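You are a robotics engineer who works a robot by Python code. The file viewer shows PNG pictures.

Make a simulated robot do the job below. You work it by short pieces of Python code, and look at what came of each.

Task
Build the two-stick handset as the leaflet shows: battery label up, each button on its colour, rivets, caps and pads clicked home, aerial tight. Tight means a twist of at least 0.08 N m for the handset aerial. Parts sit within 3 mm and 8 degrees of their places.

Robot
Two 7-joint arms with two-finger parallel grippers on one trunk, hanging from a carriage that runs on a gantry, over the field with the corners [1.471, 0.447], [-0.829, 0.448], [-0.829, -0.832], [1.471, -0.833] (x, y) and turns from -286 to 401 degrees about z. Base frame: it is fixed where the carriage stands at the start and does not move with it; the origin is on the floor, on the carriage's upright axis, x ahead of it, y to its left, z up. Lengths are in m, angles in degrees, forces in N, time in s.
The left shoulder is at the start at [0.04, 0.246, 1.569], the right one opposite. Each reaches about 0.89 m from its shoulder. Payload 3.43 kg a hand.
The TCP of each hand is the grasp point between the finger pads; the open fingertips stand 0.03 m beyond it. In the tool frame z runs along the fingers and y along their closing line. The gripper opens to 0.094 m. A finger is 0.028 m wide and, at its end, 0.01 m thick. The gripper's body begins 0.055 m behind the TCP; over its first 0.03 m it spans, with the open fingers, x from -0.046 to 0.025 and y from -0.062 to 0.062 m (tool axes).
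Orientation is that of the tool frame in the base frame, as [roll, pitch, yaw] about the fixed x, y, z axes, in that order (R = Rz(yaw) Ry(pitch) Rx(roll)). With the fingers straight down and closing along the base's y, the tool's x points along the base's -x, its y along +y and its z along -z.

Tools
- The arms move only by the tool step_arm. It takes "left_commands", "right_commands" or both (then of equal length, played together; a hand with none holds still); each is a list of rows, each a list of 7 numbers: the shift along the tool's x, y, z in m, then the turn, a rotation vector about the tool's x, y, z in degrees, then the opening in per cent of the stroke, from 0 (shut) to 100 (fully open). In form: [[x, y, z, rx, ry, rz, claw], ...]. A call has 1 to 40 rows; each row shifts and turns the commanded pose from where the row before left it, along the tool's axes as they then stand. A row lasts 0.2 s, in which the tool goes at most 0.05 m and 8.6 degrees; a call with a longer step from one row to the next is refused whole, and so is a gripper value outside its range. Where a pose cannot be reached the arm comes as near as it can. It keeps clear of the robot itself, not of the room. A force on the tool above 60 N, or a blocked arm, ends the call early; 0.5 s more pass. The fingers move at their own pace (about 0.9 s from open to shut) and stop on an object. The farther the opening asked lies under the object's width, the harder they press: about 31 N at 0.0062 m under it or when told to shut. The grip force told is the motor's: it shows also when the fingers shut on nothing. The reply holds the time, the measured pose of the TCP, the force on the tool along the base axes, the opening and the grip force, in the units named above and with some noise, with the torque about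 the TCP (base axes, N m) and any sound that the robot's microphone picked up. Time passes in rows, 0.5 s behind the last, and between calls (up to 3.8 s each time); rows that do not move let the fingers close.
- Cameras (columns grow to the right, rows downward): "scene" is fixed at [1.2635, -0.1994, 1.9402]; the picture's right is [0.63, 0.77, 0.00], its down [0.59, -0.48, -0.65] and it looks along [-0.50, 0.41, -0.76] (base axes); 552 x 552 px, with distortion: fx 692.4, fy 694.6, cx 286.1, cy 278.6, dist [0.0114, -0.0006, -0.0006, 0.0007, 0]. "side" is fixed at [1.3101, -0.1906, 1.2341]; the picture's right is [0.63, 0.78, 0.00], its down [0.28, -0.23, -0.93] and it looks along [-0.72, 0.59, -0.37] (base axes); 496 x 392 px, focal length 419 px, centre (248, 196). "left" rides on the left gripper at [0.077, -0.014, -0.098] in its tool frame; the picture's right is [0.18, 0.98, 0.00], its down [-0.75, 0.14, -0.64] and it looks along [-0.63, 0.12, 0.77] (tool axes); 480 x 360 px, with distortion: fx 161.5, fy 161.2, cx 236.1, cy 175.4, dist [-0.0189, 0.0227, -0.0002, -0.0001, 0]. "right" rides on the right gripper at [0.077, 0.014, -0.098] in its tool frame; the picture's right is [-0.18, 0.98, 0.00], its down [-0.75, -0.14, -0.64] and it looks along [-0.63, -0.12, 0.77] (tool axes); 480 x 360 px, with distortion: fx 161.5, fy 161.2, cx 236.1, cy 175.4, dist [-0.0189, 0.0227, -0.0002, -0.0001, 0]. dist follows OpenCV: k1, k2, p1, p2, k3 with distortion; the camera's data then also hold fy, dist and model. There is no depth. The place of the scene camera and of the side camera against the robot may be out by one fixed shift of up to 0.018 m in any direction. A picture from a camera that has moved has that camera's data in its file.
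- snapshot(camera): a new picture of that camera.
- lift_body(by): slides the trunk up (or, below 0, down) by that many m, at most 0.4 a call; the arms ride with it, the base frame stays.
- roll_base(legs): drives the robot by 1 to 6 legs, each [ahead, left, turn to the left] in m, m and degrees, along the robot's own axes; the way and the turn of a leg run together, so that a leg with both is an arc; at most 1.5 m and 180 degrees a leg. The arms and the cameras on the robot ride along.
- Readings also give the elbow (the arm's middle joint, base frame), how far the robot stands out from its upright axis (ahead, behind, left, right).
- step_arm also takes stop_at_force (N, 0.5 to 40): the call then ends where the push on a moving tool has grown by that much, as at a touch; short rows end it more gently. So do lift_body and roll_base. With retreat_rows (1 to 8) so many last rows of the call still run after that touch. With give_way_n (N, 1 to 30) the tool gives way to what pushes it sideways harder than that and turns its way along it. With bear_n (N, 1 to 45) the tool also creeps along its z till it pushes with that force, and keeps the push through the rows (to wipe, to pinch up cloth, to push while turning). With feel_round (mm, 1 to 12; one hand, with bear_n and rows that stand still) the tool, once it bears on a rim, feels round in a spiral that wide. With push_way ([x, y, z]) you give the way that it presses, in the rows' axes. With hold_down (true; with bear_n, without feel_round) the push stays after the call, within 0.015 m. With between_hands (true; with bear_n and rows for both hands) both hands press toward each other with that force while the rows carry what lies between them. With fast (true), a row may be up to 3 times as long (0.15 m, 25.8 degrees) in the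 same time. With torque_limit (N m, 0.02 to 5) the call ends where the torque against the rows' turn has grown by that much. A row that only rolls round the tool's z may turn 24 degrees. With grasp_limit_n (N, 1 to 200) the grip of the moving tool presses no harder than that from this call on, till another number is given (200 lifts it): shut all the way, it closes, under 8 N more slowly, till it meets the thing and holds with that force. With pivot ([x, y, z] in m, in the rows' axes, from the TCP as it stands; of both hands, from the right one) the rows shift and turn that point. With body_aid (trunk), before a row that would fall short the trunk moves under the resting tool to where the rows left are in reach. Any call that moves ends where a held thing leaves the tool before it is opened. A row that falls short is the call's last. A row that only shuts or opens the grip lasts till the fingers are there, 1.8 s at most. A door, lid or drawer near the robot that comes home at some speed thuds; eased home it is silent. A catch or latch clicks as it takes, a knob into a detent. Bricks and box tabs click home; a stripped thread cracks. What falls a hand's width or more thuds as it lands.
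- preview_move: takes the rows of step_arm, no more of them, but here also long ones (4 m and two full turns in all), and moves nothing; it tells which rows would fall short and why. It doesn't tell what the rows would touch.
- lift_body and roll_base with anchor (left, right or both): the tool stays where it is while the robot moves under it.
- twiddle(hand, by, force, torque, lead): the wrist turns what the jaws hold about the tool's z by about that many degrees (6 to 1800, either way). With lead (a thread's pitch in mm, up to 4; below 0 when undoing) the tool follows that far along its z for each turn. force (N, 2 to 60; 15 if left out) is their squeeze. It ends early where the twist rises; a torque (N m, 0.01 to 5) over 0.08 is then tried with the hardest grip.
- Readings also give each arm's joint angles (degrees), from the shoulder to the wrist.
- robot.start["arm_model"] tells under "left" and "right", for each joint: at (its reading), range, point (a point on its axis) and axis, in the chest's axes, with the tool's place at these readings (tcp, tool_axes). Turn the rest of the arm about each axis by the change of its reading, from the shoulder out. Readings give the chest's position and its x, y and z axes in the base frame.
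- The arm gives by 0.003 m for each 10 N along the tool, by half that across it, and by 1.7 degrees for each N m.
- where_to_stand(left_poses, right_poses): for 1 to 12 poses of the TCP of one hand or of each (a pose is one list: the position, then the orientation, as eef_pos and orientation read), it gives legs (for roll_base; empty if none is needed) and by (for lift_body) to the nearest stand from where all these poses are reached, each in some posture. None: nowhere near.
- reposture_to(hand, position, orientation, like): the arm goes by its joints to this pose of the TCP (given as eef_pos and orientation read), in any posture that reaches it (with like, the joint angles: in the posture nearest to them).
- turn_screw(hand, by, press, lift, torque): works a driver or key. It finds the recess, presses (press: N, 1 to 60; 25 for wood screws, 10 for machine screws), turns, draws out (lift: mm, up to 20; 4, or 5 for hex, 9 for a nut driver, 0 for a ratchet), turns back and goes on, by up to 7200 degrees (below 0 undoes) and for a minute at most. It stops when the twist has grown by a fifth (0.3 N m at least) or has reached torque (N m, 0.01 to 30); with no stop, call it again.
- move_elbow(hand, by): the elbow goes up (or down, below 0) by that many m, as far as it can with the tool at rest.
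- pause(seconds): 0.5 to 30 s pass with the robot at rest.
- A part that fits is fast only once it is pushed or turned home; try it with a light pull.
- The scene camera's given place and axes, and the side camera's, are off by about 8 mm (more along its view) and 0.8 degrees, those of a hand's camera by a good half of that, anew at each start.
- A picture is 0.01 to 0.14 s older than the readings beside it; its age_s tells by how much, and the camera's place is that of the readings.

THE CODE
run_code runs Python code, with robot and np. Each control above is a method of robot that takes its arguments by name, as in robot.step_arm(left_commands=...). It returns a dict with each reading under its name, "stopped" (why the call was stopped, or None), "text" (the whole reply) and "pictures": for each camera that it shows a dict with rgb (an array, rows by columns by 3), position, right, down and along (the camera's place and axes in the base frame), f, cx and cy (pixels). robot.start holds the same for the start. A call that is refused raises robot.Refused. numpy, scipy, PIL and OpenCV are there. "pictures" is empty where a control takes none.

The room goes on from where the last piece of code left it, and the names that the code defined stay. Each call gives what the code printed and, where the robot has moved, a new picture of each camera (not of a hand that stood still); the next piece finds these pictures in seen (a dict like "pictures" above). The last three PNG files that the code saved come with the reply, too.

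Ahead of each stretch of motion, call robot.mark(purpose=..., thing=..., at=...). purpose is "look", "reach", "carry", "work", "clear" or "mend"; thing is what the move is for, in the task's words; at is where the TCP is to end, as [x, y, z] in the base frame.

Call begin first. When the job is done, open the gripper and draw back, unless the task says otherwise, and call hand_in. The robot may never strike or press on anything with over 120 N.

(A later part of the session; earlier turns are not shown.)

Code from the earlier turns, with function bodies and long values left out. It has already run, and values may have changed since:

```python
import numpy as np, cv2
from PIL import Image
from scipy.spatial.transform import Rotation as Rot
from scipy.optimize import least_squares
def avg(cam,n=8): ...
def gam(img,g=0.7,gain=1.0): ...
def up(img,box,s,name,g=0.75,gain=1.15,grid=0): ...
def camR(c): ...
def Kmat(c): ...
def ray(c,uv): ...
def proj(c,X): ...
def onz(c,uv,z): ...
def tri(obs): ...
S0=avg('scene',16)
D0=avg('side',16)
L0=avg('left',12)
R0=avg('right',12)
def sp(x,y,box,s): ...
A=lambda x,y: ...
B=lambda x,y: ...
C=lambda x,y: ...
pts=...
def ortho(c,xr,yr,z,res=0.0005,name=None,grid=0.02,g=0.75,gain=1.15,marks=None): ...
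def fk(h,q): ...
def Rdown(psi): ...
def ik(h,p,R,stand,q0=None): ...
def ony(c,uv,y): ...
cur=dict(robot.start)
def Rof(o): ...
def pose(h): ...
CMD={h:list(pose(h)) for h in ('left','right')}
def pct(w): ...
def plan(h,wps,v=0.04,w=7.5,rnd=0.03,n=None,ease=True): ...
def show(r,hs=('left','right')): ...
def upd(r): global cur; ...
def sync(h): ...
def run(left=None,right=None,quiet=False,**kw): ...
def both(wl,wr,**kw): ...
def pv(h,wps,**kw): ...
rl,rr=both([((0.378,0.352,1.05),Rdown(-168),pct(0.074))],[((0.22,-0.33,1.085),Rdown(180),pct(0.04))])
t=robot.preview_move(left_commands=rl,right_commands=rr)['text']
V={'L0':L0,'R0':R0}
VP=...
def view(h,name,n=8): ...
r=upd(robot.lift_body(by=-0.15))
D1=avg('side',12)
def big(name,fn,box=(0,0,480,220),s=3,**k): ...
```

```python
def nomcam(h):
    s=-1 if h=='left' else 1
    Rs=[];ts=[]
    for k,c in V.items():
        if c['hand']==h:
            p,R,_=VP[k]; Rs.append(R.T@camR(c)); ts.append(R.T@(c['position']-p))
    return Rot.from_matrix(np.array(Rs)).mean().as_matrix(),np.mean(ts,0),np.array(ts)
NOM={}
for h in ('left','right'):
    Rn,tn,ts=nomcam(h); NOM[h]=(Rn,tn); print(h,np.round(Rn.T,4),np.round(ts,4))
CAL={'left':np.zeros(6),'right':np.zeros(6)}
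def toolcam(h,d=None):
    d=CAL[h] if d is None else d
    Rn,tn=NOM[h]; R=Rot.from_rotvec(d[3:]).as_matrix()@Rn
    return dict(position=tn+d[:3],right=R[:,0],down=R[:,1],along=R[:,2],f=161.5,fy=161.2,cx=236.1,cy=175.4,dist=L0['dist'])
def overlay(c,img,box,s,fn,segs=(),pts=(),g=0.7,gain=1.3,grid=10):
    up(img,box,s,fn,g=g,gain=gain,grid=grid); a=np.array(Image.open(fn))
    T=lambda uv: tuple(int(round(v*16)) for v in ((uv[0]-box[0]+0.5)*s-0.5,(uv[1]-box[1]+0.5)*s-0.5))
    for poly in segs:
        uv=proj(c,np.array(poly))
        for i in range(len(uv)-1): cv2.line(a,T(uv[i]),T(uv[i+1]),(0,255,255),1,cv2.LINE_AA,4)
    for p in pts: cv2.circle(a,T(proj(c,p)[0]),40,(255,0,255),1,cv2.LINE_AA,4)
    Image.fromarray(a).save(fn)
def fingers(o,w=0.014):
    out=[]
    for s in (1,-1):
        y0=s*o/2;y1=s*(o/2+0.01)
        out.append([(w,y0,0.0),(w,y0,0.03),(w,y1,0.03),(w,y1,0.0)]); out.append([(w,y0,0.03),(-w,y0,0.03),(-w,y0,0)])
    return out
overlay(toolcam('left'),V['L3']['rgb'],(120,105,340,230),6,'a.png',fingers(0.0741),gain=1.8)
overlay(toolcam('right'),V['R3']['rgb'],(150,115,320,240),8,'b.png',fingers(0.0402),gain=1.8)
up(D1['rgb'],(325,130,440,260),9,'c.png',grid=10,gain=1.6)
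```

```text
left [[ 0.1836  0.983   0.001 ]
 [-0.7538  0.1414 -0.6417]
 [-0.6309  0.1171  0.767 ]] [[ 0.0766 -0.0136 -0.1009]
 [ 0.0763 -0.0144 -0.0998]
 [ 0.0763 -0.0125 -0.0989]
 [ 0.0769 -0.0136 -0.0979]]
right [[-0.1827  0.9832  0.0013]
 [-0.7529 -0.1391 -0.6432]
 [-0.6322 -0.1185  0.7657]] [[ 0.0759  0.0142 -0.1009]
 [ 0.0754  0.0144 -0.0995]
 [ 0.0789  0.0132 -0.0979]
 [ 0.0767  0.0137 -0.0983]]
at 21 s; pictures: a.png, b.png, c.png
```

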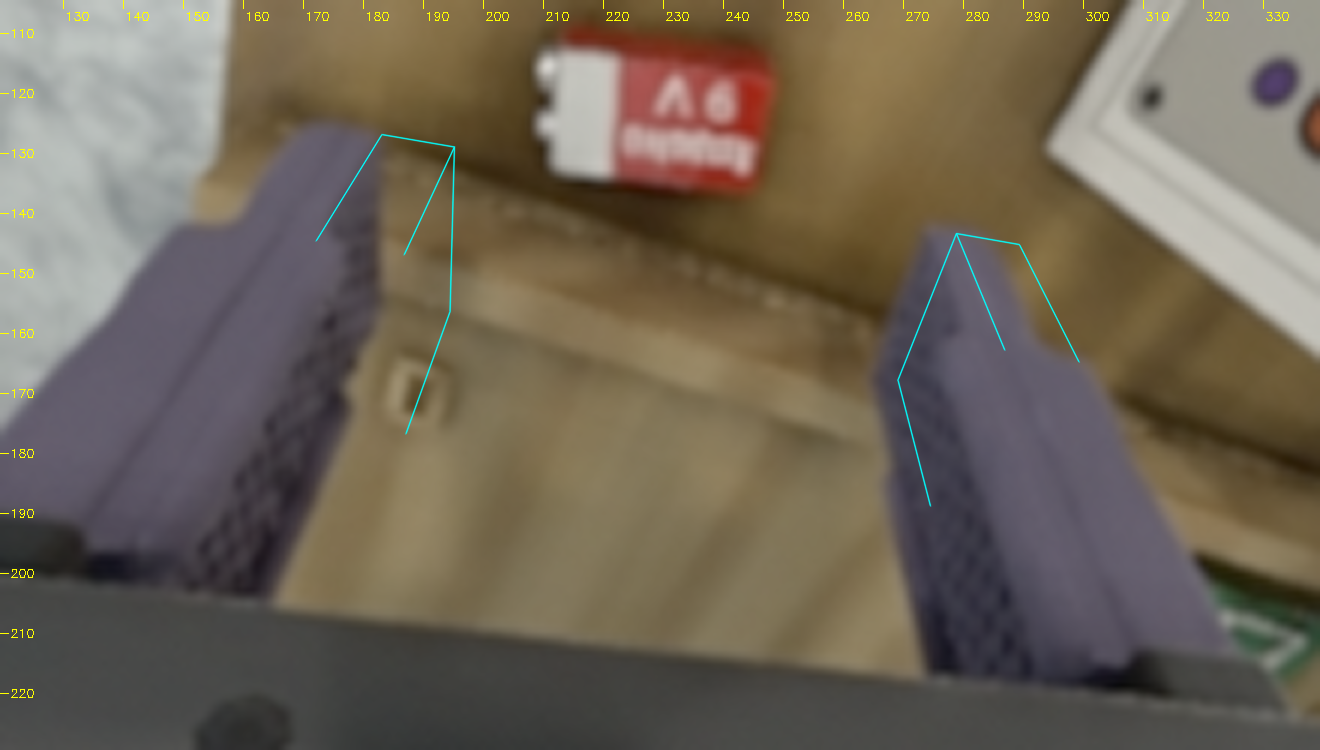

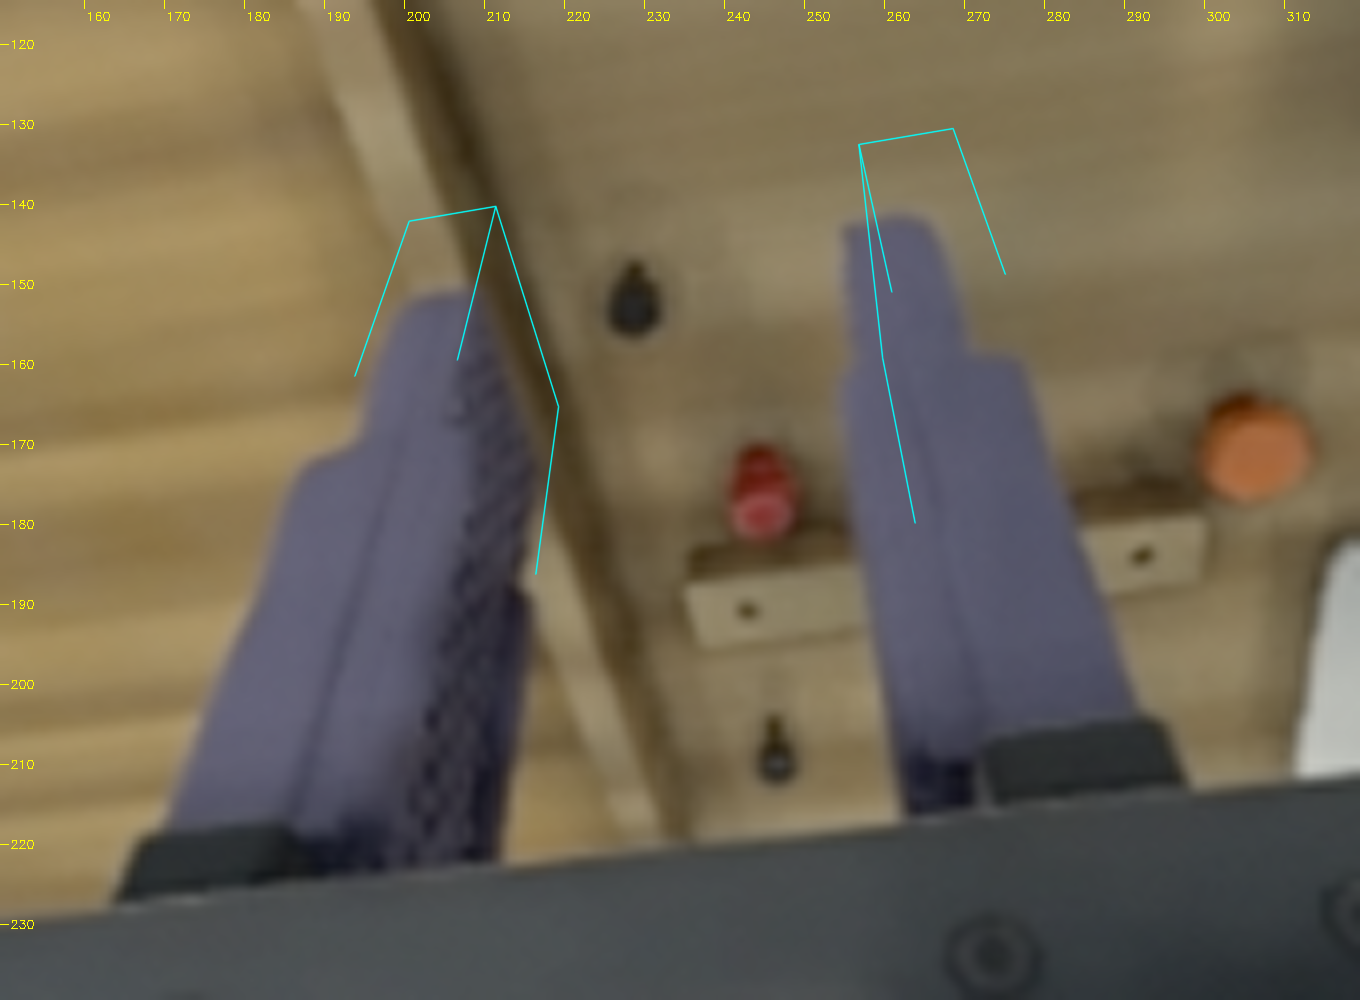

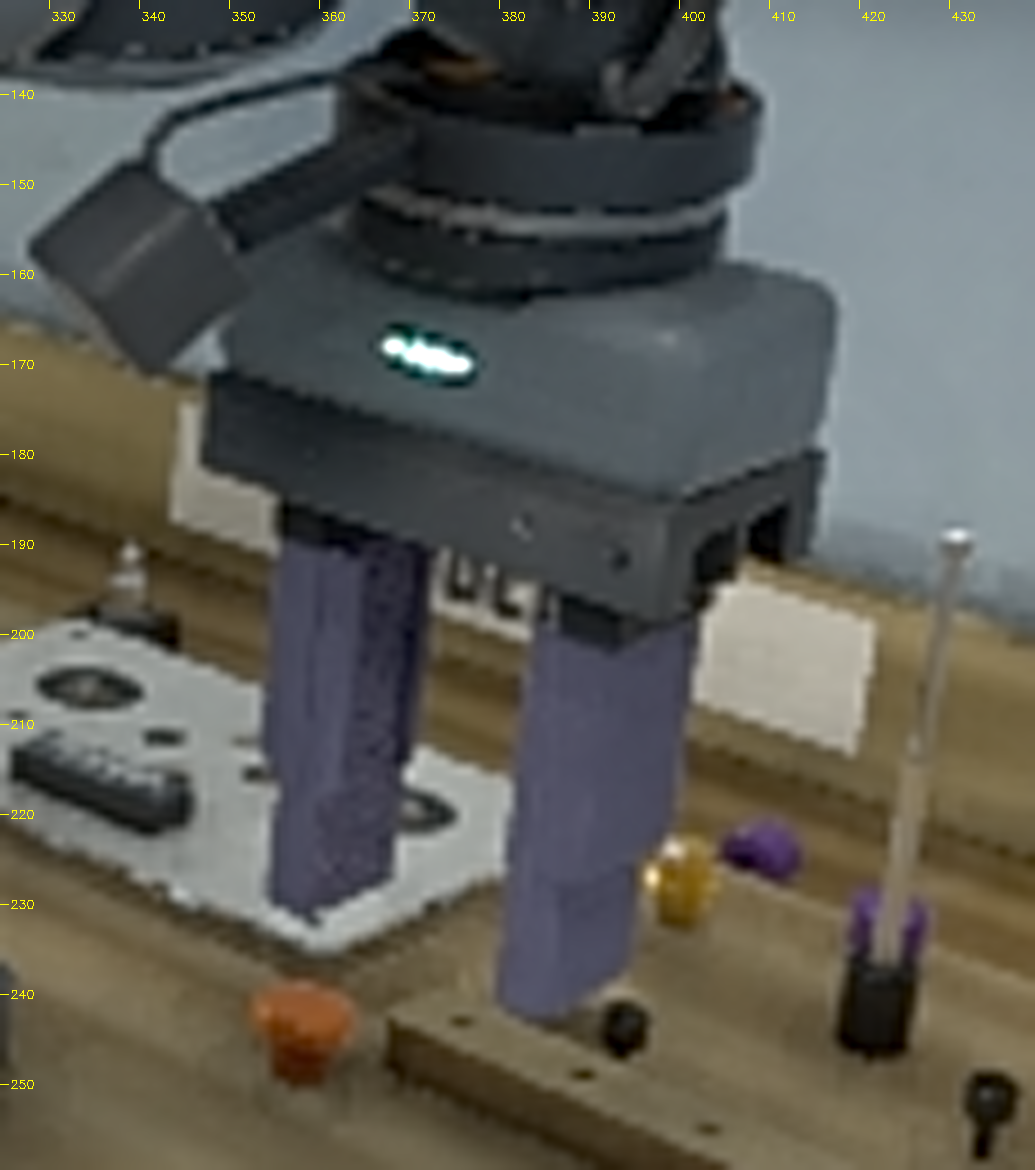

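```python
for h,s in (('left',-1),('right',1)): NOM[h]=(NOM[h][0],np.array([0.0767,0.0137*s,-0.0985]))
overlay(toolcam('left'),V['L0']['rgb'],(120,105,340,230),6,'a.png',fingers(0.0941),gain=1.5)
overlay(toolcam('right'),V['R0']['rgb'],(130,115,350,240),6,'b.png',fingers(0.0939),gain=1.5)
a=np.vstack([gam(V['L3']['rgb'][170:360],0.6,2.5),gam(V['R3']['rgb'][170:360],0.6,2.5)])
Image.fromarray(cv2.resize(a,None,fx=3,fy=3,interpolation=cv2.INTER_CUBIC)).save('c.png')
```

```text
at 21 s; pictures: a.png, b.png, c.png
```

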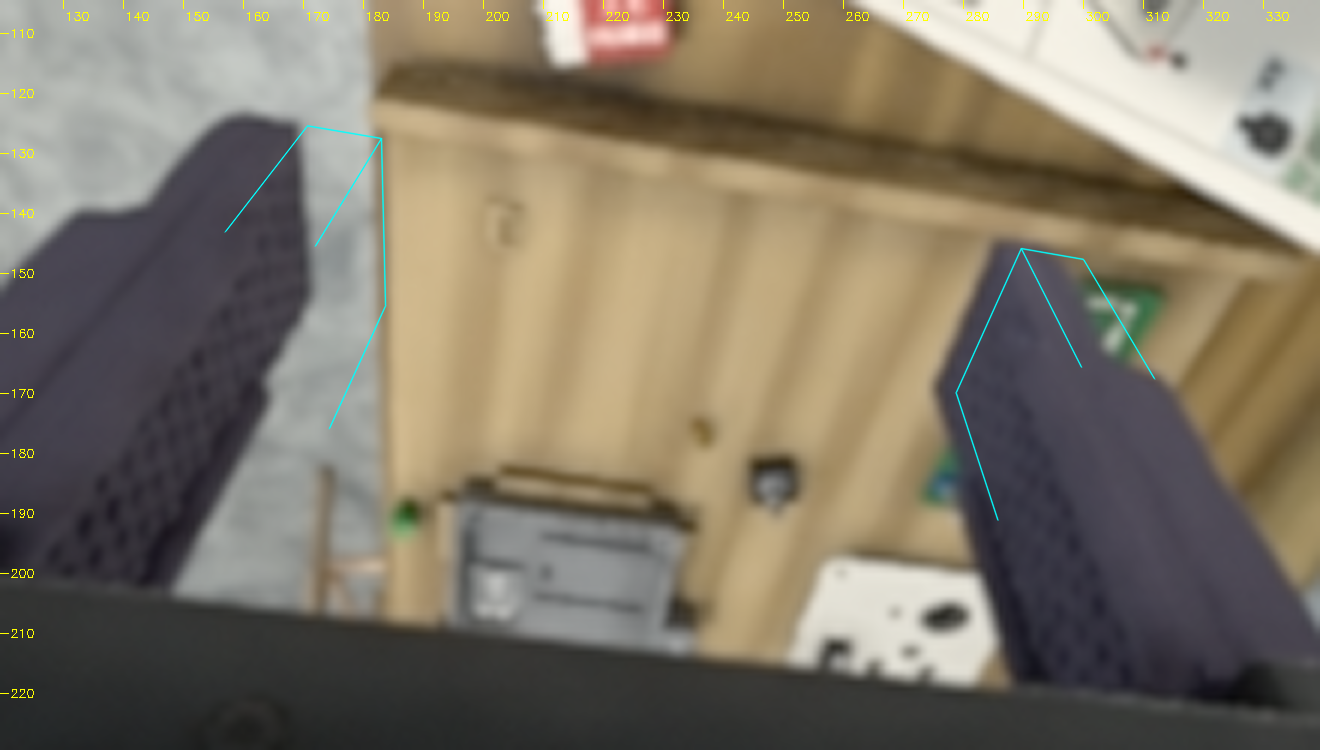

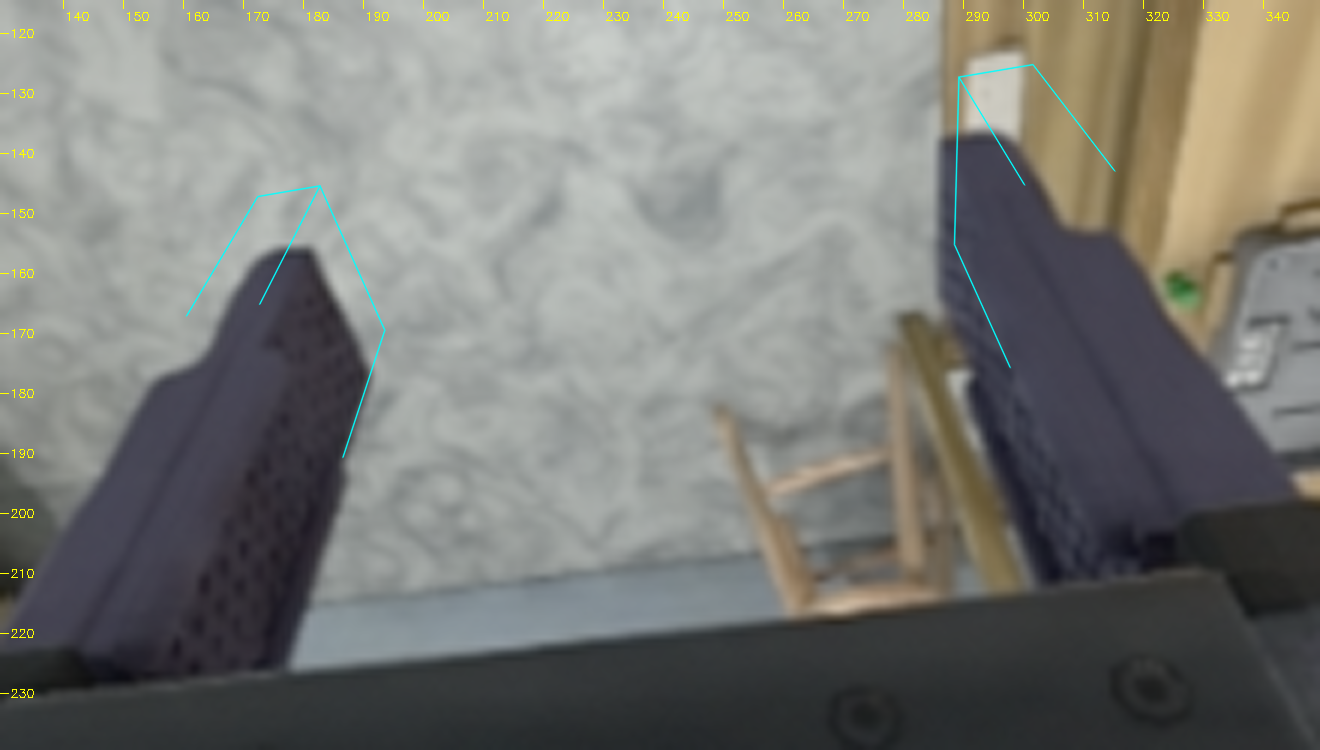

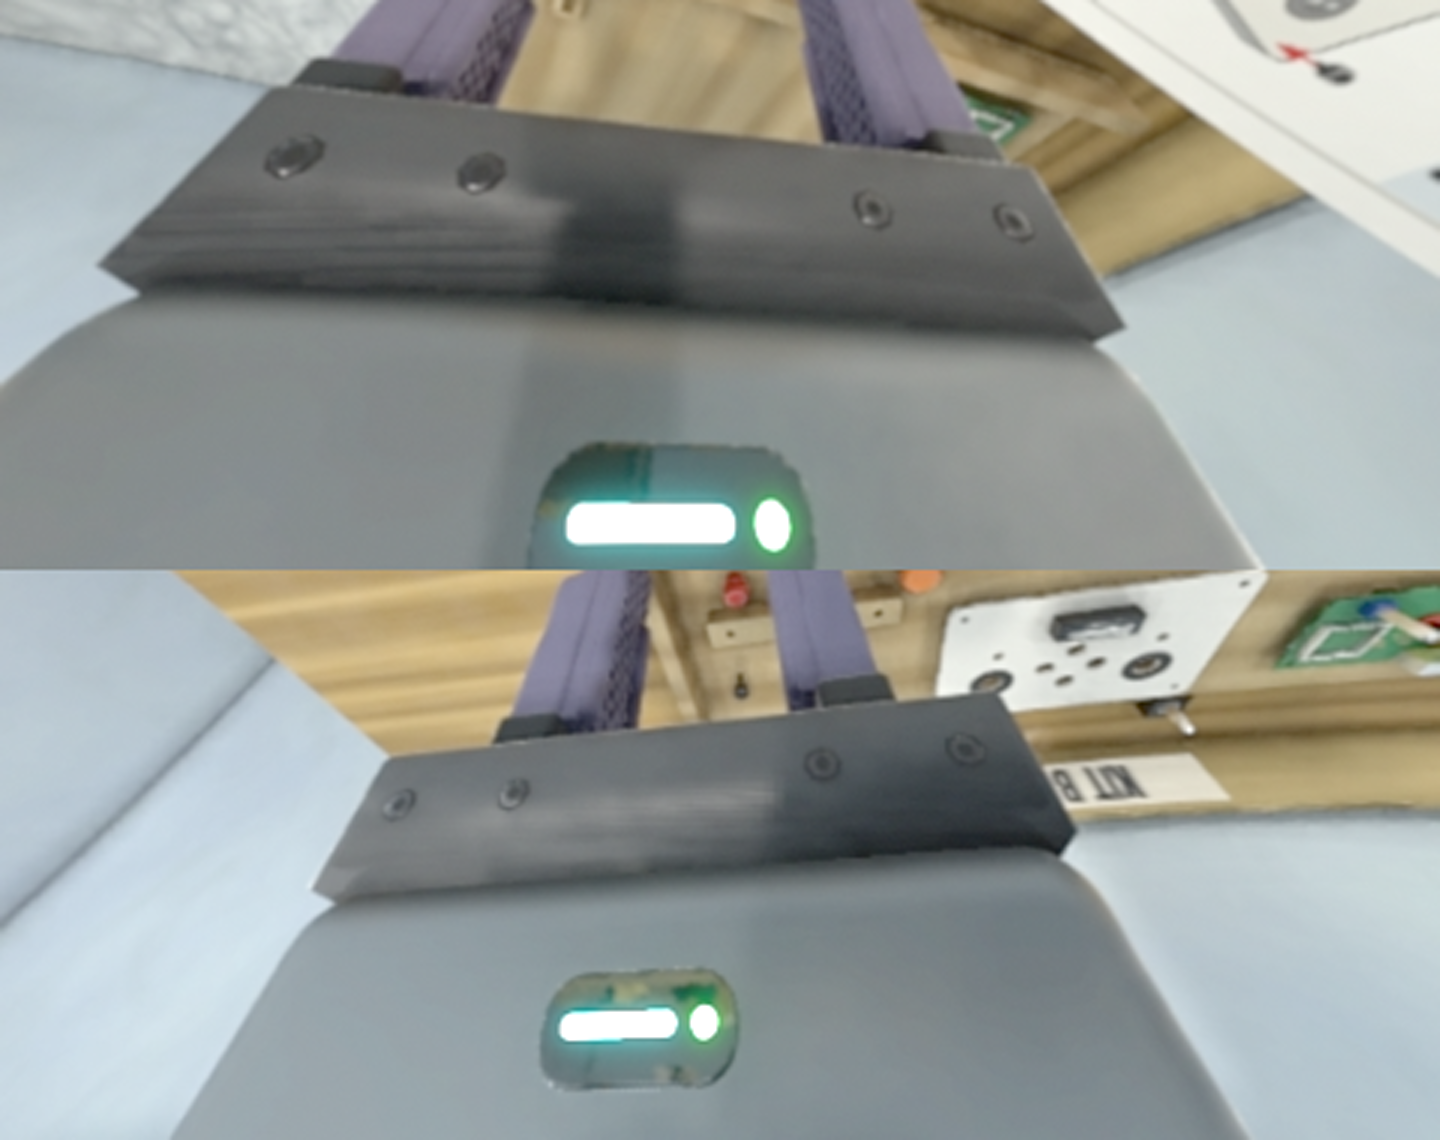

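```python
from scipy.ndimage import map_coordinates, gaussian_filter
cL=lambda x,y: sp(x,y,(0,170),3); cR=lambda x,y: sp(x,y-570,(0,170),3)
fL=lambda x,y: sp(x,y,(120,105),6); fR0=lambda x,y: sp(x,y,(130,115),6); fR3=lambda x,y: sp(x,y,(150,115),8)
# geometry g: railx, raily, railz0, railz1, screw y1,y2,z, screwx, led x,y,z, finger half width, inset, tip z
g0=np.array([0.025,0.05,-0.055,-0.07,0.043,0.024,-0.062,0.025,0.022,0.01,-0.095,0.014,0.0,0.03])
gs=np.array([0.0005,0.01,0.0005,0.01,0.01,0.01,0.01,0.003,0.01,0.02,0.02,0.0003,0.0003,0.0003])
def gpts(g):
    return np.array([(g[0],-g[1],g[2]),(g[0],g[1],g[2]),(g[0],g[1],g[3]),(g[0],-g[1],g[3]),(g[7],-g[4],g[6]),(g[7],-g[5],g[6]),(g[7],g[5],g[6]),(g[7],g[4],g[6]),(g[8],g[9],g[10])])
GO={'left':np.array([cL(*x) for x in [(272,88),(1030,169),(1126,326),(99,265),(294,156),(481,173),(873,209),(1012,220),(772,525)]]),
    'right':np.array([cR(*x) for x in [(388,757),(1001,692),(1076,830),(312,888),(399,803),(514,792),(822,763),(966,748),(704,1022)]])}
FO=[('left',.0941,-1,1,fL(298,125)),('left',.0941,-1,-1,fL(310,295)),('left',.0941,1,1,fL(993,240)),('left',.0941,1,-1,fL(933,383)),
('left',.0741,-1,1,fL(380,135)),('left',.0741,-1,-1,fL(380,305)),('left',.0741,1,1,fL(925,225)),('left',.0741,1,-1,fL(872,375)),
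('right',.0939,-1,1,fR0(312,248)),('right',.0939,-1,-1,fR0(370,380)),('right',.0939,1,1,fR0(940,141)),('right',.0939,1,-1,fR0(940,300)),
('right',.0402,-1,1,fR3(470,290)),('right',.0402,-1,-1,fR3(535,452)),('right',.0402,1,1,fR3(843,228))]
def gres(cal,g):
    cams={h:toolcam(h,cal[h]) for h in cal}; r=[]
    for h in cal: r.append((proj(cams[h],gpts(g))-GO[h]).ravel()/0.5)
    for h,o,sy,sx,uv in FO: r.append((proj(cams[h],[sx*g[11],sy*(o/2+g[12]),g[13]])[0]-uv)/0.7)
    r.append((g-g0)/gs)
    for h in cal: r.append(cal[h]/np.array([.005]*3+[np.radians(0.5)]*3))
    return np.concatenate(r)
s=least_squares(lambda x:gres({'left':x[:6],'right':x[6:12]},x[12:]),np.r_[np.zeros(12),g0],x_scale=0.001)
CAL={'left':s.x[:6],'right':s.x[6:12]}; G=s.x[12:]
for h in CAL: print(h,np.round(CAL[h][:3]*1000,2),np.round(np.degrees(CAL[h][3:]),2))
print(np.round(G*1000,2)); print(np.round(s.fun,1))
print(np.round(np.sqrt(np.diag(np.linalg.inv(s.jac.T@s.jac)))*1000,2))
overlay(toolcam('left'),V['L0']['rgb'],(120,105,340,230),6,'a.png',fingers(0.0941),gain=1.5)
overlay(toolcam('right'),V['R0']['rgb'],(130,115,350,240),6,'b.png',fingers(0.0939),gain=1.5)
```

```text
left [-3.82  7.42  7.84] [-0.41 -0.4   0.22]
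right [7.28 3.67 2.3 ] [0.03 0.09 0.08]
[ 24.63  46.08 -54.96 -73.11  38.46  21.08 -63.37  25.65  27.4    6.26
 -87.91  13.47   0.48  29.95]
[-0.  -0.1  0.3 -0.6 -1.5 -0.6 -0.4  0.4  0.4 -0.2  0.5 -0.5 -0.1 -0.6
  1.1  0.6 -0.2  0.6 -1.1  0.8 -1.8  0.1  0.6 -0.2 -0.8  0.   0.5  0.1
  0.1  0.1  0.9  0.  -0.1  0.8  0.2 -0.8  0.1 -0.5  0.8  0.4  0.6 -0.4
 -0.2  0.8 -0.6  0.2  0.7  0.4  0.7  0.5 -0.1  0.6  0.  -1.1  1.  -1.4
  0.1 -0.1 -0.4 -1.9  1.7 -0.4  1.1  3.1  0.   0.  -0.7 -0.4  0.1 -0.3
 -0.5 -0.3 -0.1  0.2  0.5 -0.2  0.4 -1.8  1.6 -0.2 -0.8  1.5  1.6 -0.8
 -0.8  0.4  1.5  0.7  0.5  0.1  0.2  0.2]
[0.68 0.28 0.65 1.47 4.28 2.7  0.81 0.51 0.7  2.05 4.68 3.71 0.43 0.63
 0.42 0.49 0.63 0.36 0.51 0.61 0.81 0.18 0.6  0.17 0.23 0.28]
at 21 s; pictures: a.png, b.png
```

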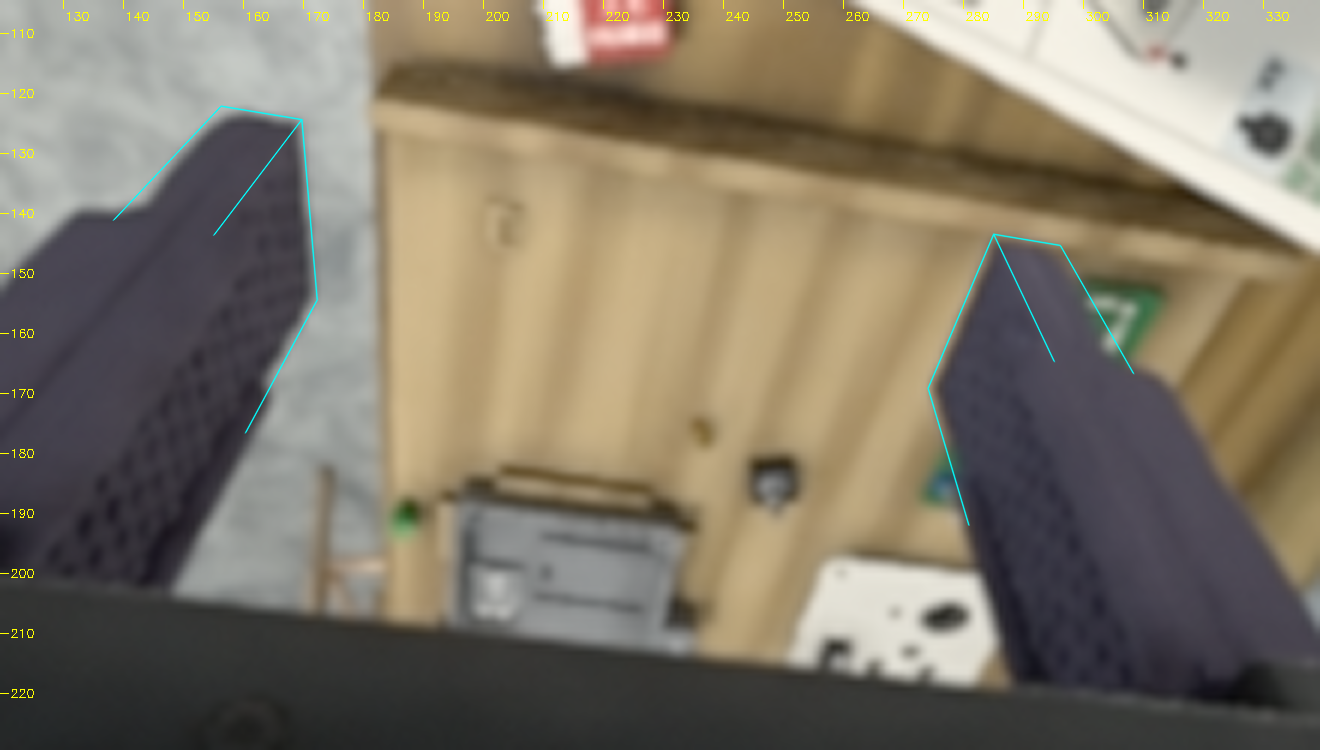

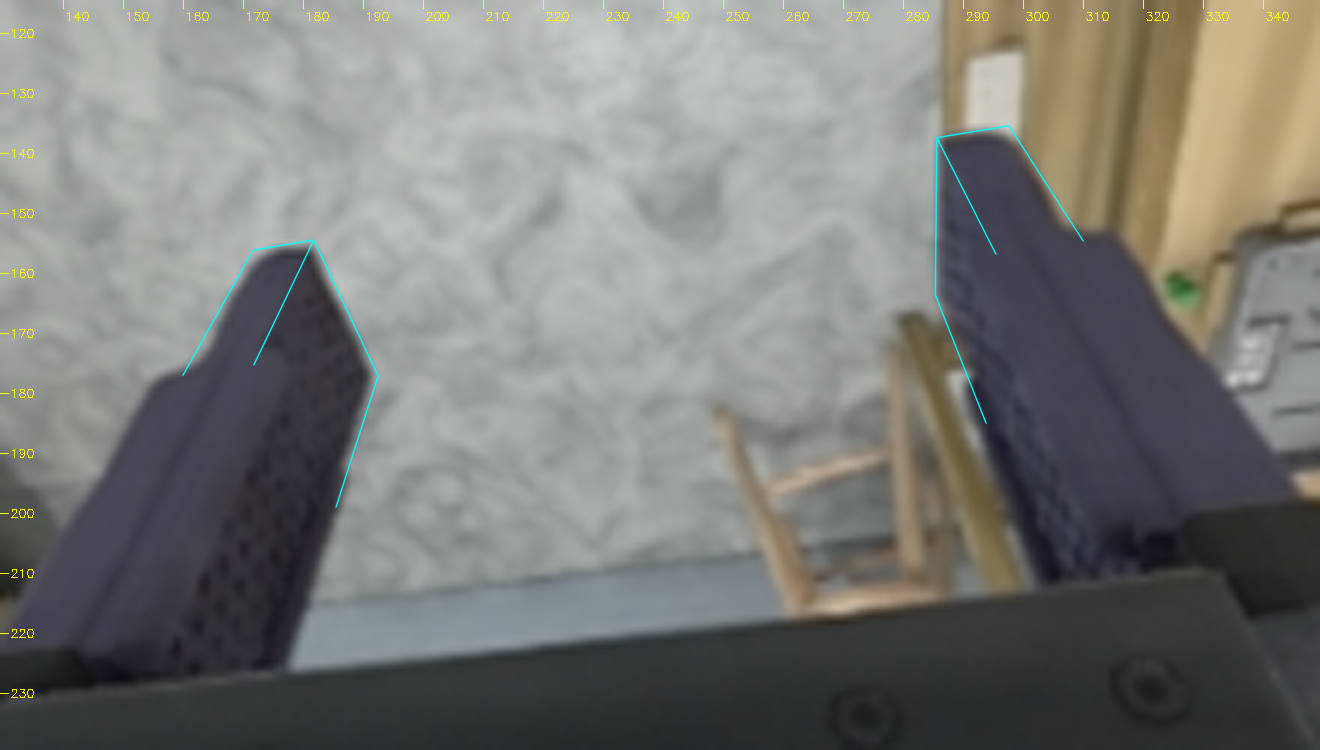

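```python
V['S0']=S0;V['D0']=D0; S0['hand']='scene'; D0['hand']='side'
CAL['scene']=np.zeros(6);CAL['side']=np.zeros(6)
DV={}
def tpose(k,dv=None):
    c=V[k];h=c['hand'];p,R,_=VP[k]; Rn,tn=NOM[h]
    R2=camR(c)@Rn.T; Rm=Rot.from_matrix(np.array([R,R2])).mean().as_matrix(); pm=(p+c['position']-Rm@tn)/2
    return pm,Rm
TP={}
def wcam(k,cal=None,dv=None):
    c=V[k];h=c['hand']; d=(cal or CAL)[h]
    if h in('scene','side'):
        R=Rot.from_rotvec(d[3:]).as_matrix()@camR(c); pos=c['position']+d[:3]
    else:
        p,Rt=vpose(k,dv); Rn,tn=NOM[h]; R=Rt@Rot.from_rotvec(d[3:]).as_matrix()@Rn; pos=p+Rt@(tn+d[:3])
    o=dict(c); o.update(position=pos,right=R[:,0],down=R[:,1],along=R[:,2]); return o
def vpose(k,dv=None):
    if k not in TP: TP[k]=tpose(k)
    p,R=TP[k]; e=DV.get(k,np.zeros(6)) if dv is None else dv
    return p+e[:3],Rot.from_rotvec(e[3:]).as_matrix()@R
def lin(img): return (np.asarray(img,np.float32)/255.)**2.2
def patch(c,X,half,res,img=None):
    t=np.arange(-half,half+res/2,res); XX,YY=np.meshgrid(X[0]+t,X[1]-t)
    uv=proj(c,np.stack([XX.ravel(),YY.ravel(),np.full(XX.size,X[2])],1)).astype(np.float32)
    img=c['rgb'] if img is None else img
    return cv2.remap(np.asarray(img,np.float32),uv[:,0].reshape(XX.shape),uv[:,1].reshape(XX.shape),cv2.INTER_CUBIC),t
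def blob(k,X,r,sign=-1,srch=0.004,fn=None):
    c=wcam(k); res=0.0002
    img=lin(c['rgb']); img=img.mean(2) if fn is None else fn(img)
    p,t=patch(c,X,srch+4*r,res,img)
    d=sign*(gaussian_filter(p,0.6*r/res)-gaussian_filter(p,1.0*r/res))
    m=(t[None,:]**2+t[:,None]**2)<srch**2; dd=np.where(m,d,-9)
    i,j=np.unravel_index(dd.argmax(),d.shape)
    dj=0.5*(d[i,j-1]-d[i,j+1])/(d[i,j-1]-2*d[i,j]+d[i,j+1]); di=0.5*(d[i-1,j]-d[i+1,j])/(d[i-1,j]-2*d[i,j]+d[i+1,j])
    Y=np.array([X[0]+t[j]+np.clip(dj,-1,1)*res,X[1]-t[i]-np.clip(di,-1,1)*res,X[2]])
    return proj(c,Y)[0],Y,float(d[i,j]/p.mean())
ortho(wcam('R2'),(0.44,1.08),(0.26,0.70),0.815,0.0005,'a.png',0.02,gain=1.4)
ortho(wcam('R3'),(0.60,0.84),(0.28,0.47),0.831,0.0002,'b.png',0.01,gain=2)
ortho(wcam('L3'),(0.32,0.52),(0.26,0.44),0.818,0.0002,'c.png',0.01,gain=2)
```

```text
at 21 s; pictures: a.png, b.png, c.png
```

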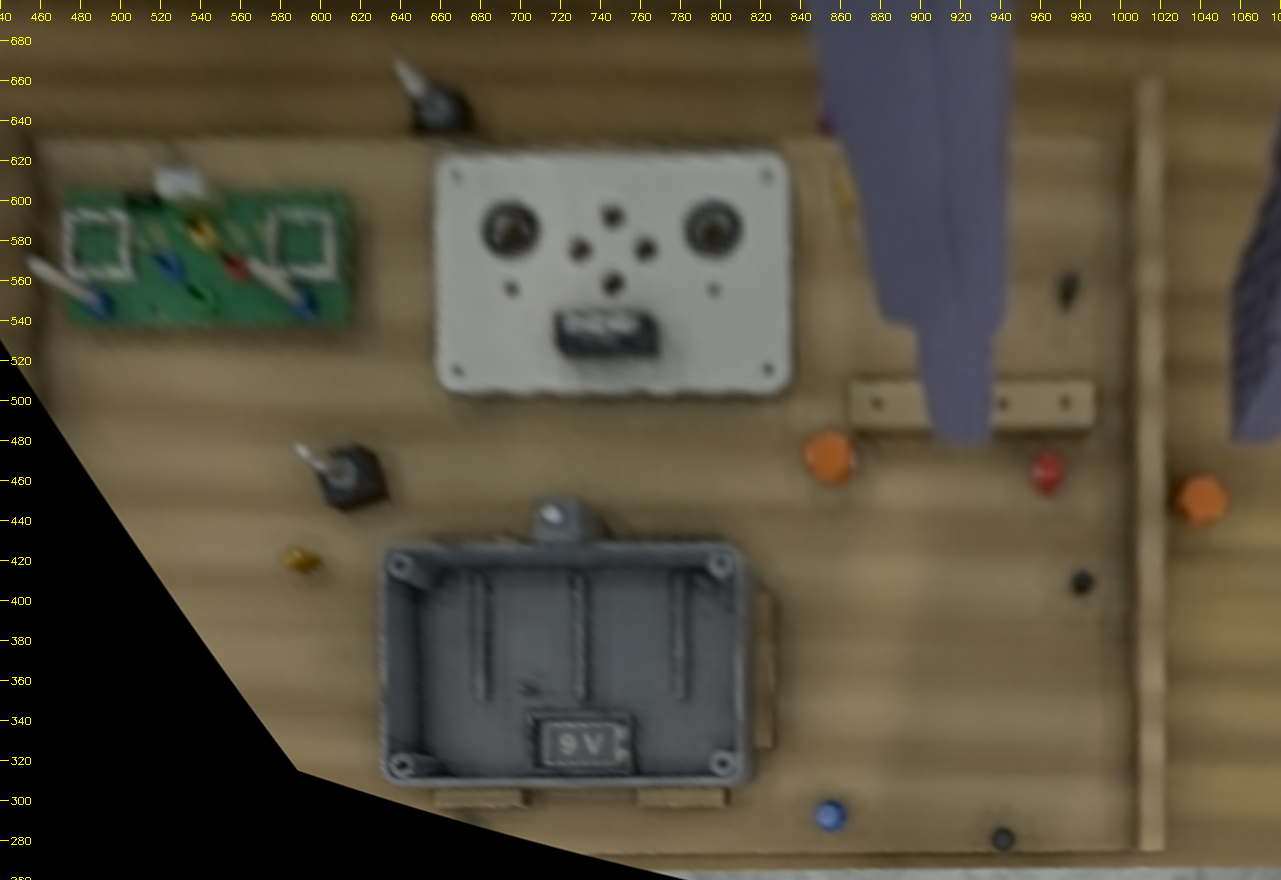

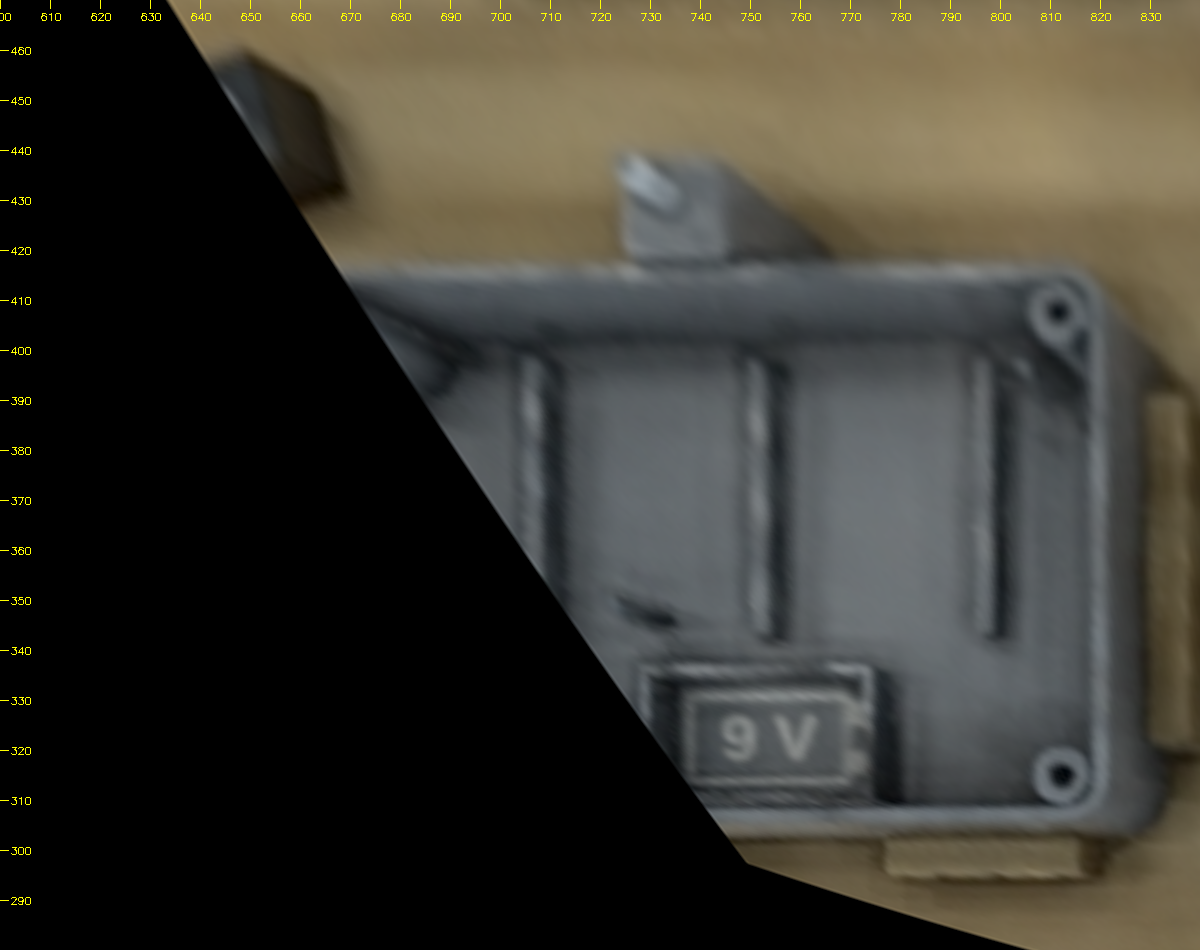

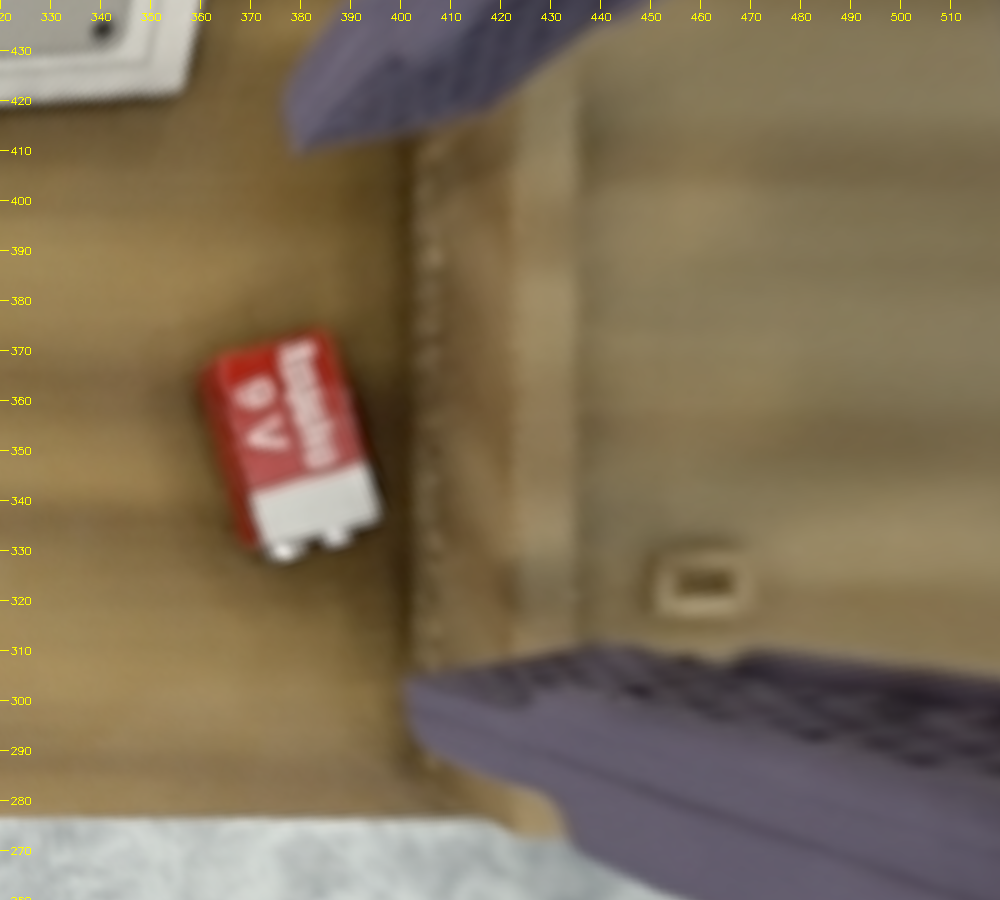

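```python
OBS={}  # (view,pt)->(uv,sigma)
PT={}; RAD={}
def addo(k,n,uv,s=1.0): OBS[(k,n)]=(np.array(uv,float),s)
names={'shell FL':'sFL','shell BL':'sBL','shell BR':'sBR','shell FR':'sFR','lidFR':'lFR','lidBR':'lBR','lidFL':'lFL','rack1':'k1','rack4':'k4','stud':'stud','crystal holder':'hold'}
for a,n in names.items(): addo('S0',n,pts[a][0]); addo('D0',n,pts[a][1])
addo('S0','lBL',B(251,131))
c=wcam('R2')
for n,(x,y) in dict(sFL=(401,765),sBL=(399,566),sBR=(721,564),sFR=(722,763),lFL=(457,371),lBL=(457,176),lBR=(768,176),lFR=(769,370),k1=(877,404),k4=(1065,403),stud=(551,514),
   lgL=(511,229),lgR=(714,229),lsL=(512,290),lsR=(714,290),pfL=(98,245),pfR=(302,245)).items():
    addo('R2',n,proj(c,[0.44+x*0.0005,0.70-y*0.0005,0.815])[0])
for n,uv in dict(lgL=B(251,198),lgR=B(432,347),lsL=B(202,234),lsR=B(382,383),pfL=A(792,224),pfR=A(981,380)).items(): addo('S0',n,uv)
for n,uv in dict(lgL=C(660,185),lgR=C(796,239)).items(): addo('D0',n,uv)
t3=lambda x,y: sp(x,y,(0,0),3)
for n,xy in dict(sFR=(1119,172),sBR=(1046,418),lFR=(965,560),lFL=(1245,523),k1=(878,552),k4=(730,574),lgL=(1147,605),lgR=(991,622),lsL=(1162,577),lsR=(998,596),stud=(1222,438),pfR=(1340,582)).items(): addo('R3',n,t3(*xy))
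t6=lambda x,y: sp(x,y,(320,20),6)
for n,xy in dict(lFL=(552,789),lBL=(812,750),lFR=(418,1010),sFL=(133,832),sBL=(343,800),lgL=(698,808),lgR=(584,961),lsL=(621,820),lsR=(519,968),hold=(207,498),stud=(344,925),b1=(315,280),b2=(312,188),b3=(478,112)).items(): addo('R0',n,t6(*xy))
t8=lambda x,y: sp(x,y,(170,80),8)
for n,xy in dict(lFL=(721,963),lgL=(860,1022),lsL=(794,1017),hold=(274,500),b1=(335,289),b2=(324,184),b3=(486,168)).items(): addo('L0',n,t8(*xy))
c=wcam('L3')
for n,(x,y) in dict(hold=(704,584),b1=(383,520),b2=(263,548),b3=(215,353)).items(): addo('L3',n,proj(c,[0.32+x*0.0002,0.44-y*0.0002,0.818])[0])
del OBS[('R0','b3')]
def initpts():
    for n in {n for k,n in OBS}:
        if n not in PT:
            o=[(wcam(k),uv) for (k,m),(uv,s) in OBS.items() if m==n]
            PT[n]=tri(o)[0]
from scipy.sparse import lil_matrix
EXTRA=[]
def ba(verbose=True):
    global G
    initpts()
    ns=sorted({n for k,n in OBS}); ks=sorted({k for k,n in OBS if V[k]['hand'] in('left','right')}); hs=['left','right','scene','side']
    x0=np.concatenate([CAL[h] for h in hs]+[G]+[DV.get(k,np.zeros(6)) for k in ks]+[PT[n] for n in ns])
    allk=sorted({k for k,n in OBS}); by={k:[n for n in ns if (k,n) in OBS] for k in allk}
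    UV={k:np.array([OBS[(k,n)][0] for n in by[k]]) for k in allk}; SG={k:np.array([OBS[(k,n)][1] for n in by[k]])[:,None] for k in allk}
    def un(x):
        cal={h:x[6*i:6*i+6] for i,h in enumerate(hs)}; g=x[24:24+len(G)]; o=24+len(G)
        dv={k:x[o+6*i:o+6*i+6] for i,k in enumerate(ks)}; o+=6*len(ks)
        return cal,g,dv,{n:x[o+3*i:o+3*i+3] for i,n in enumerate(ns)}
    def f(x):
        cal,g,dv,pt=un(x); r=[]
        for k in allk: r.append(((proj(wcam(k,cal,dv.get(k)),[pt[n] for n in by[k]])-UV[k])/SG[k]).ravel())
        r.append(gres({h:cal[h] for h in hs[:2]},g))
        for h in hs[2:]: r.append(cal[h]/np.array([.015]*3+[np.radians(0.8)]*3))
        for k in ks: r.append(dv[k]/np.array([.0005]*3+[np.radians(0.08)]*3))
        for e in EXTRA: r.append(np.atleast_1d(e(pt)))
        return np.concatenate(r)
    s=least_squares(f,x0,x_scale=0.001,loss='soft_l1',f_scale=2,max_nfev=25)
    cal,G,dv,pt=un(s.x); CAL.update(cal); DV.update(dv); PT.update(pt)
    if verbose:
        sd=un(np.sqrt(np.diag(np.linalg.inv(s.jac.T@s.jac))))
        for h in hs: print(h,np.round(CAL[h][:3]*1000,2),np.round(np.degrees(CAL[h][3:]),2),'+-',np.round(sd[0][h][:3]*1000,2),np.round(np.degrees(sd[0][h][3:]),2))
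        for k in allk:
            e=np.linalg.norm(proj(wcam(k),[PT[n] for n in by[k]])-UV[k],axis=1)
            print(k,'rms %.2f'%np.sqrt((e**2).mean()),[(n,round(float(v),1)) for n,v,sg in zip(by[k],e,SG[k][:,0]) if v>2.5*sg],np.round(DV[k][:3]*1000,1) if k in DV else '',np.round(np.degrees(DV[k][3:]),2) if k in DV else '')
        for n in ns: print(n,np.round(PT[n]*1000,1),np.round(sd[3][n]*1000,1),end=' | ')
        print()
EXTRA.append(lambda p: np.r_[np.diff([p[n][2] for n in('sFL','sBL','sBR','sFR')])/0.0002,np.diff([p[n][2] for n in('lFL','lBL','lBR','lFR','lgL','lgR','lsL','lsR')])/0.0005,(p['k1'][2]-p['k4'][2])/0.0002,(p['pfL'][2]-p['pfR'][2])/0.0002,(p['b1'][2]-p['b2'][2])/0.0002,(p['b1'][2]-p['b3'][2])/0.0002])
ba(False)
RAD.update({n:0.0025 for n in('sFL','sBL','sBR','sFR','lFL','lBL','lBR','lFR','k1','k4','lsL','lsR')})
def refine(k,n,sig=0.3,srch=0.003):
    uv,Y,q=blob(k,PT[n],RAD[n],srch=srch)
    if q>0.01 and np.linalg.norm(Y-PT[n])<srch*0.9: addo(k,n,uv,sig); return True
    return False
for (k,n) in list(OBS):
    if n in RAD and k in('S0','R2','R3'): print(k,n,refine(k,n),end=';')
print(); ba()
```

```text
S0 sFL True;S0 sBL True;S0 sBR True;S0 sFR True;S0 lFR True;S0 lBR True;S0 lFL True;S0 k1 True;S0 k4 True;S0 lBL True;R2 sFL True;R2 sBL True;R2 sBR True;R2 sFR True;R2 lFL True;R2 lBL True;R2 lBR True;R2 lFR True;R2 k1 True;R2 k4 True;R2 lsL True;R2 lsR True;S0 lsL True;S0 lsR True;R3 sFR True;R3 sBR True;R3 lFR True;R3 lFL True;R3 k1 True;R3 k4 True;R3 lsL True;R3 lsR True;
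left [-3.79  7.24  7.55] [-0.44 -0.33  0.13] +- [0.66 0.25 0.73] [0.08 0.2  0.14]
right [7.27 4.22 2.  ] [0.15 0.16 0.32] +- [0.77 0.4  0.78] [0.08 0.17 0.12]
scene [13.96 -4.8  -6.28] [-0.08 -0.08 -0.05] +- [5.9  5.29 6.01] [0.27 0.26 0.17]
side [ 8.   -5.86 -9.31] [-0.24 -0.27  0.16] +- [5.76 6.01 6.68] [0.4  0.36 0.35]
D0 rms 0.37 []  
L0 rms 0.41 [] [-0.1  0.1 -0. ] [0.   0.02 0.01]
L3 rms 0.26 [] [0. 0. 0.] [ 0. -0.  0.]
R0 rms 0.53 [] [ 0.1 -0.   0. ] [-0.01 -0.01 -0.02]
R2 rms 0.16 [] [ 0.1 -0.1 -0. ] [-0.02 -0.03 -0.02]
R3 rms 0.26 [] [-0.1  0.1  0.1] [0.01 0.01 0.03]
S0 rms 0.12 []  
b1 [408.2 337.1 795.4] [1.5 1.2 2.6] | b2 [380.9 330.  795.4] [1.3 1.1 2.6] | b3 [369.8 374.2 795.4] [1.5 1.3 2.6] | hold [482.3 322.5 793.4] [1.6 1.1 2. ] | k1 [878.5 503.7 805.5] [0.8 1.5 2. ] | k4 [974.6 503.8 805.5] [0.8 1.6 2. ] | lBL [662.2 622.3 803.6] [1.3 1.3 1.7] | lBR [821.9 622.5 803.6] [1.1 1.4 1.7] | lFL [662.6 522.2 803.6] [1.3 1.  1.7] | lFR [822.  522.6 803.5] [0.9 1.1 1.7] | lgL [689.7 594.6 803.6] [1.5 1.6 1.7] | lgR [794.  594.6 803.6] [1.5 1.8 1.7] | lsL [690.3 563.8 803.7] [1.2 1.1 1.7] | lsR [794.2 563.9 803.7] [1.  1.2 1.8] | pfL [480.5 585.8 805.1] [4.2 3.4 3.7] | pfR [585.1 586.1 805.1] [4.1 3.5 3.7] | sBL [641.5 418.1 815.2] [1.3 1.  1.5] | sBR [801.6 418.4 815.2] [0.9 1.  1.5] | sFL [641.9 317.9 815.2] [1.4 0.8 1.5] | sFR [801.8 318.4 815.2] [0.9 0.7 1.6] | stud [722.4 439.4 822.8] [1.9 1.6 2.4] |
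at 21 s; pictures: none, as the robot has not moved
```

```python
def multi(items,fn,cols=None):
    ims=[]
    for it in items:
        k,xr,yr,z,res=it[:5]; kw=dict(it[5]) if len(it)>5 else {}
        c=wcam(k); 
        if 'gain' not in kw:
            im=ortho(c,xr,yr,z,res*4); kw['gain']=float(np.clip(215/np.percentile(im.max(2),98),0.8,4))
        kw.setdefault('grid',0.01 if res>0.00012 else 0.005)
        ortho(c,xr,yr,z,res,'t.png',**kw); a=np.array(Image.open('t.png')); cv2.putText(a,'%s z=%.1f'%(k,z*1000),(40,a.shape[0]-8),0,0.5,(0,255,255),1); ims.append(a)
    cols=cols or len(ims); H=max(a.shape[0] for a in ims); W=max(a.shape[1] for a in ims); rows=-(-len(ims)//cols)
    out=np.zeros((H*rows,W*cols,3),np.uint8)
    for i,a in enumerate(ims): out[(i//cols)*H:(i//cols)*H+a.shape[0],(i%cols)*W:(i%cols)*W+a.shape[1]]=a
    import os; os.remove('t.png'); Image.fromarray(out).save(fn)
multi([(k,(0.35,0.44),(0.31,0.39),0.797,0.0002) for k in('L0','L1','L3','R0','S0','L2')],'a.png',3)
multi([(k,(0.68,0.77),(0.30,0.37),z,0.0002) for z in (0.795,0.802) for k in('S0','R2','R3')],'b.png',3)
multi([(k,(0.45,0.62),(0.535,0.635),0.80,0.00025) for k in('S0','R2','D0','R0')],'c.png',2)
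```

```text
at 21 s; pictures: a.png, b.png, c.png
```

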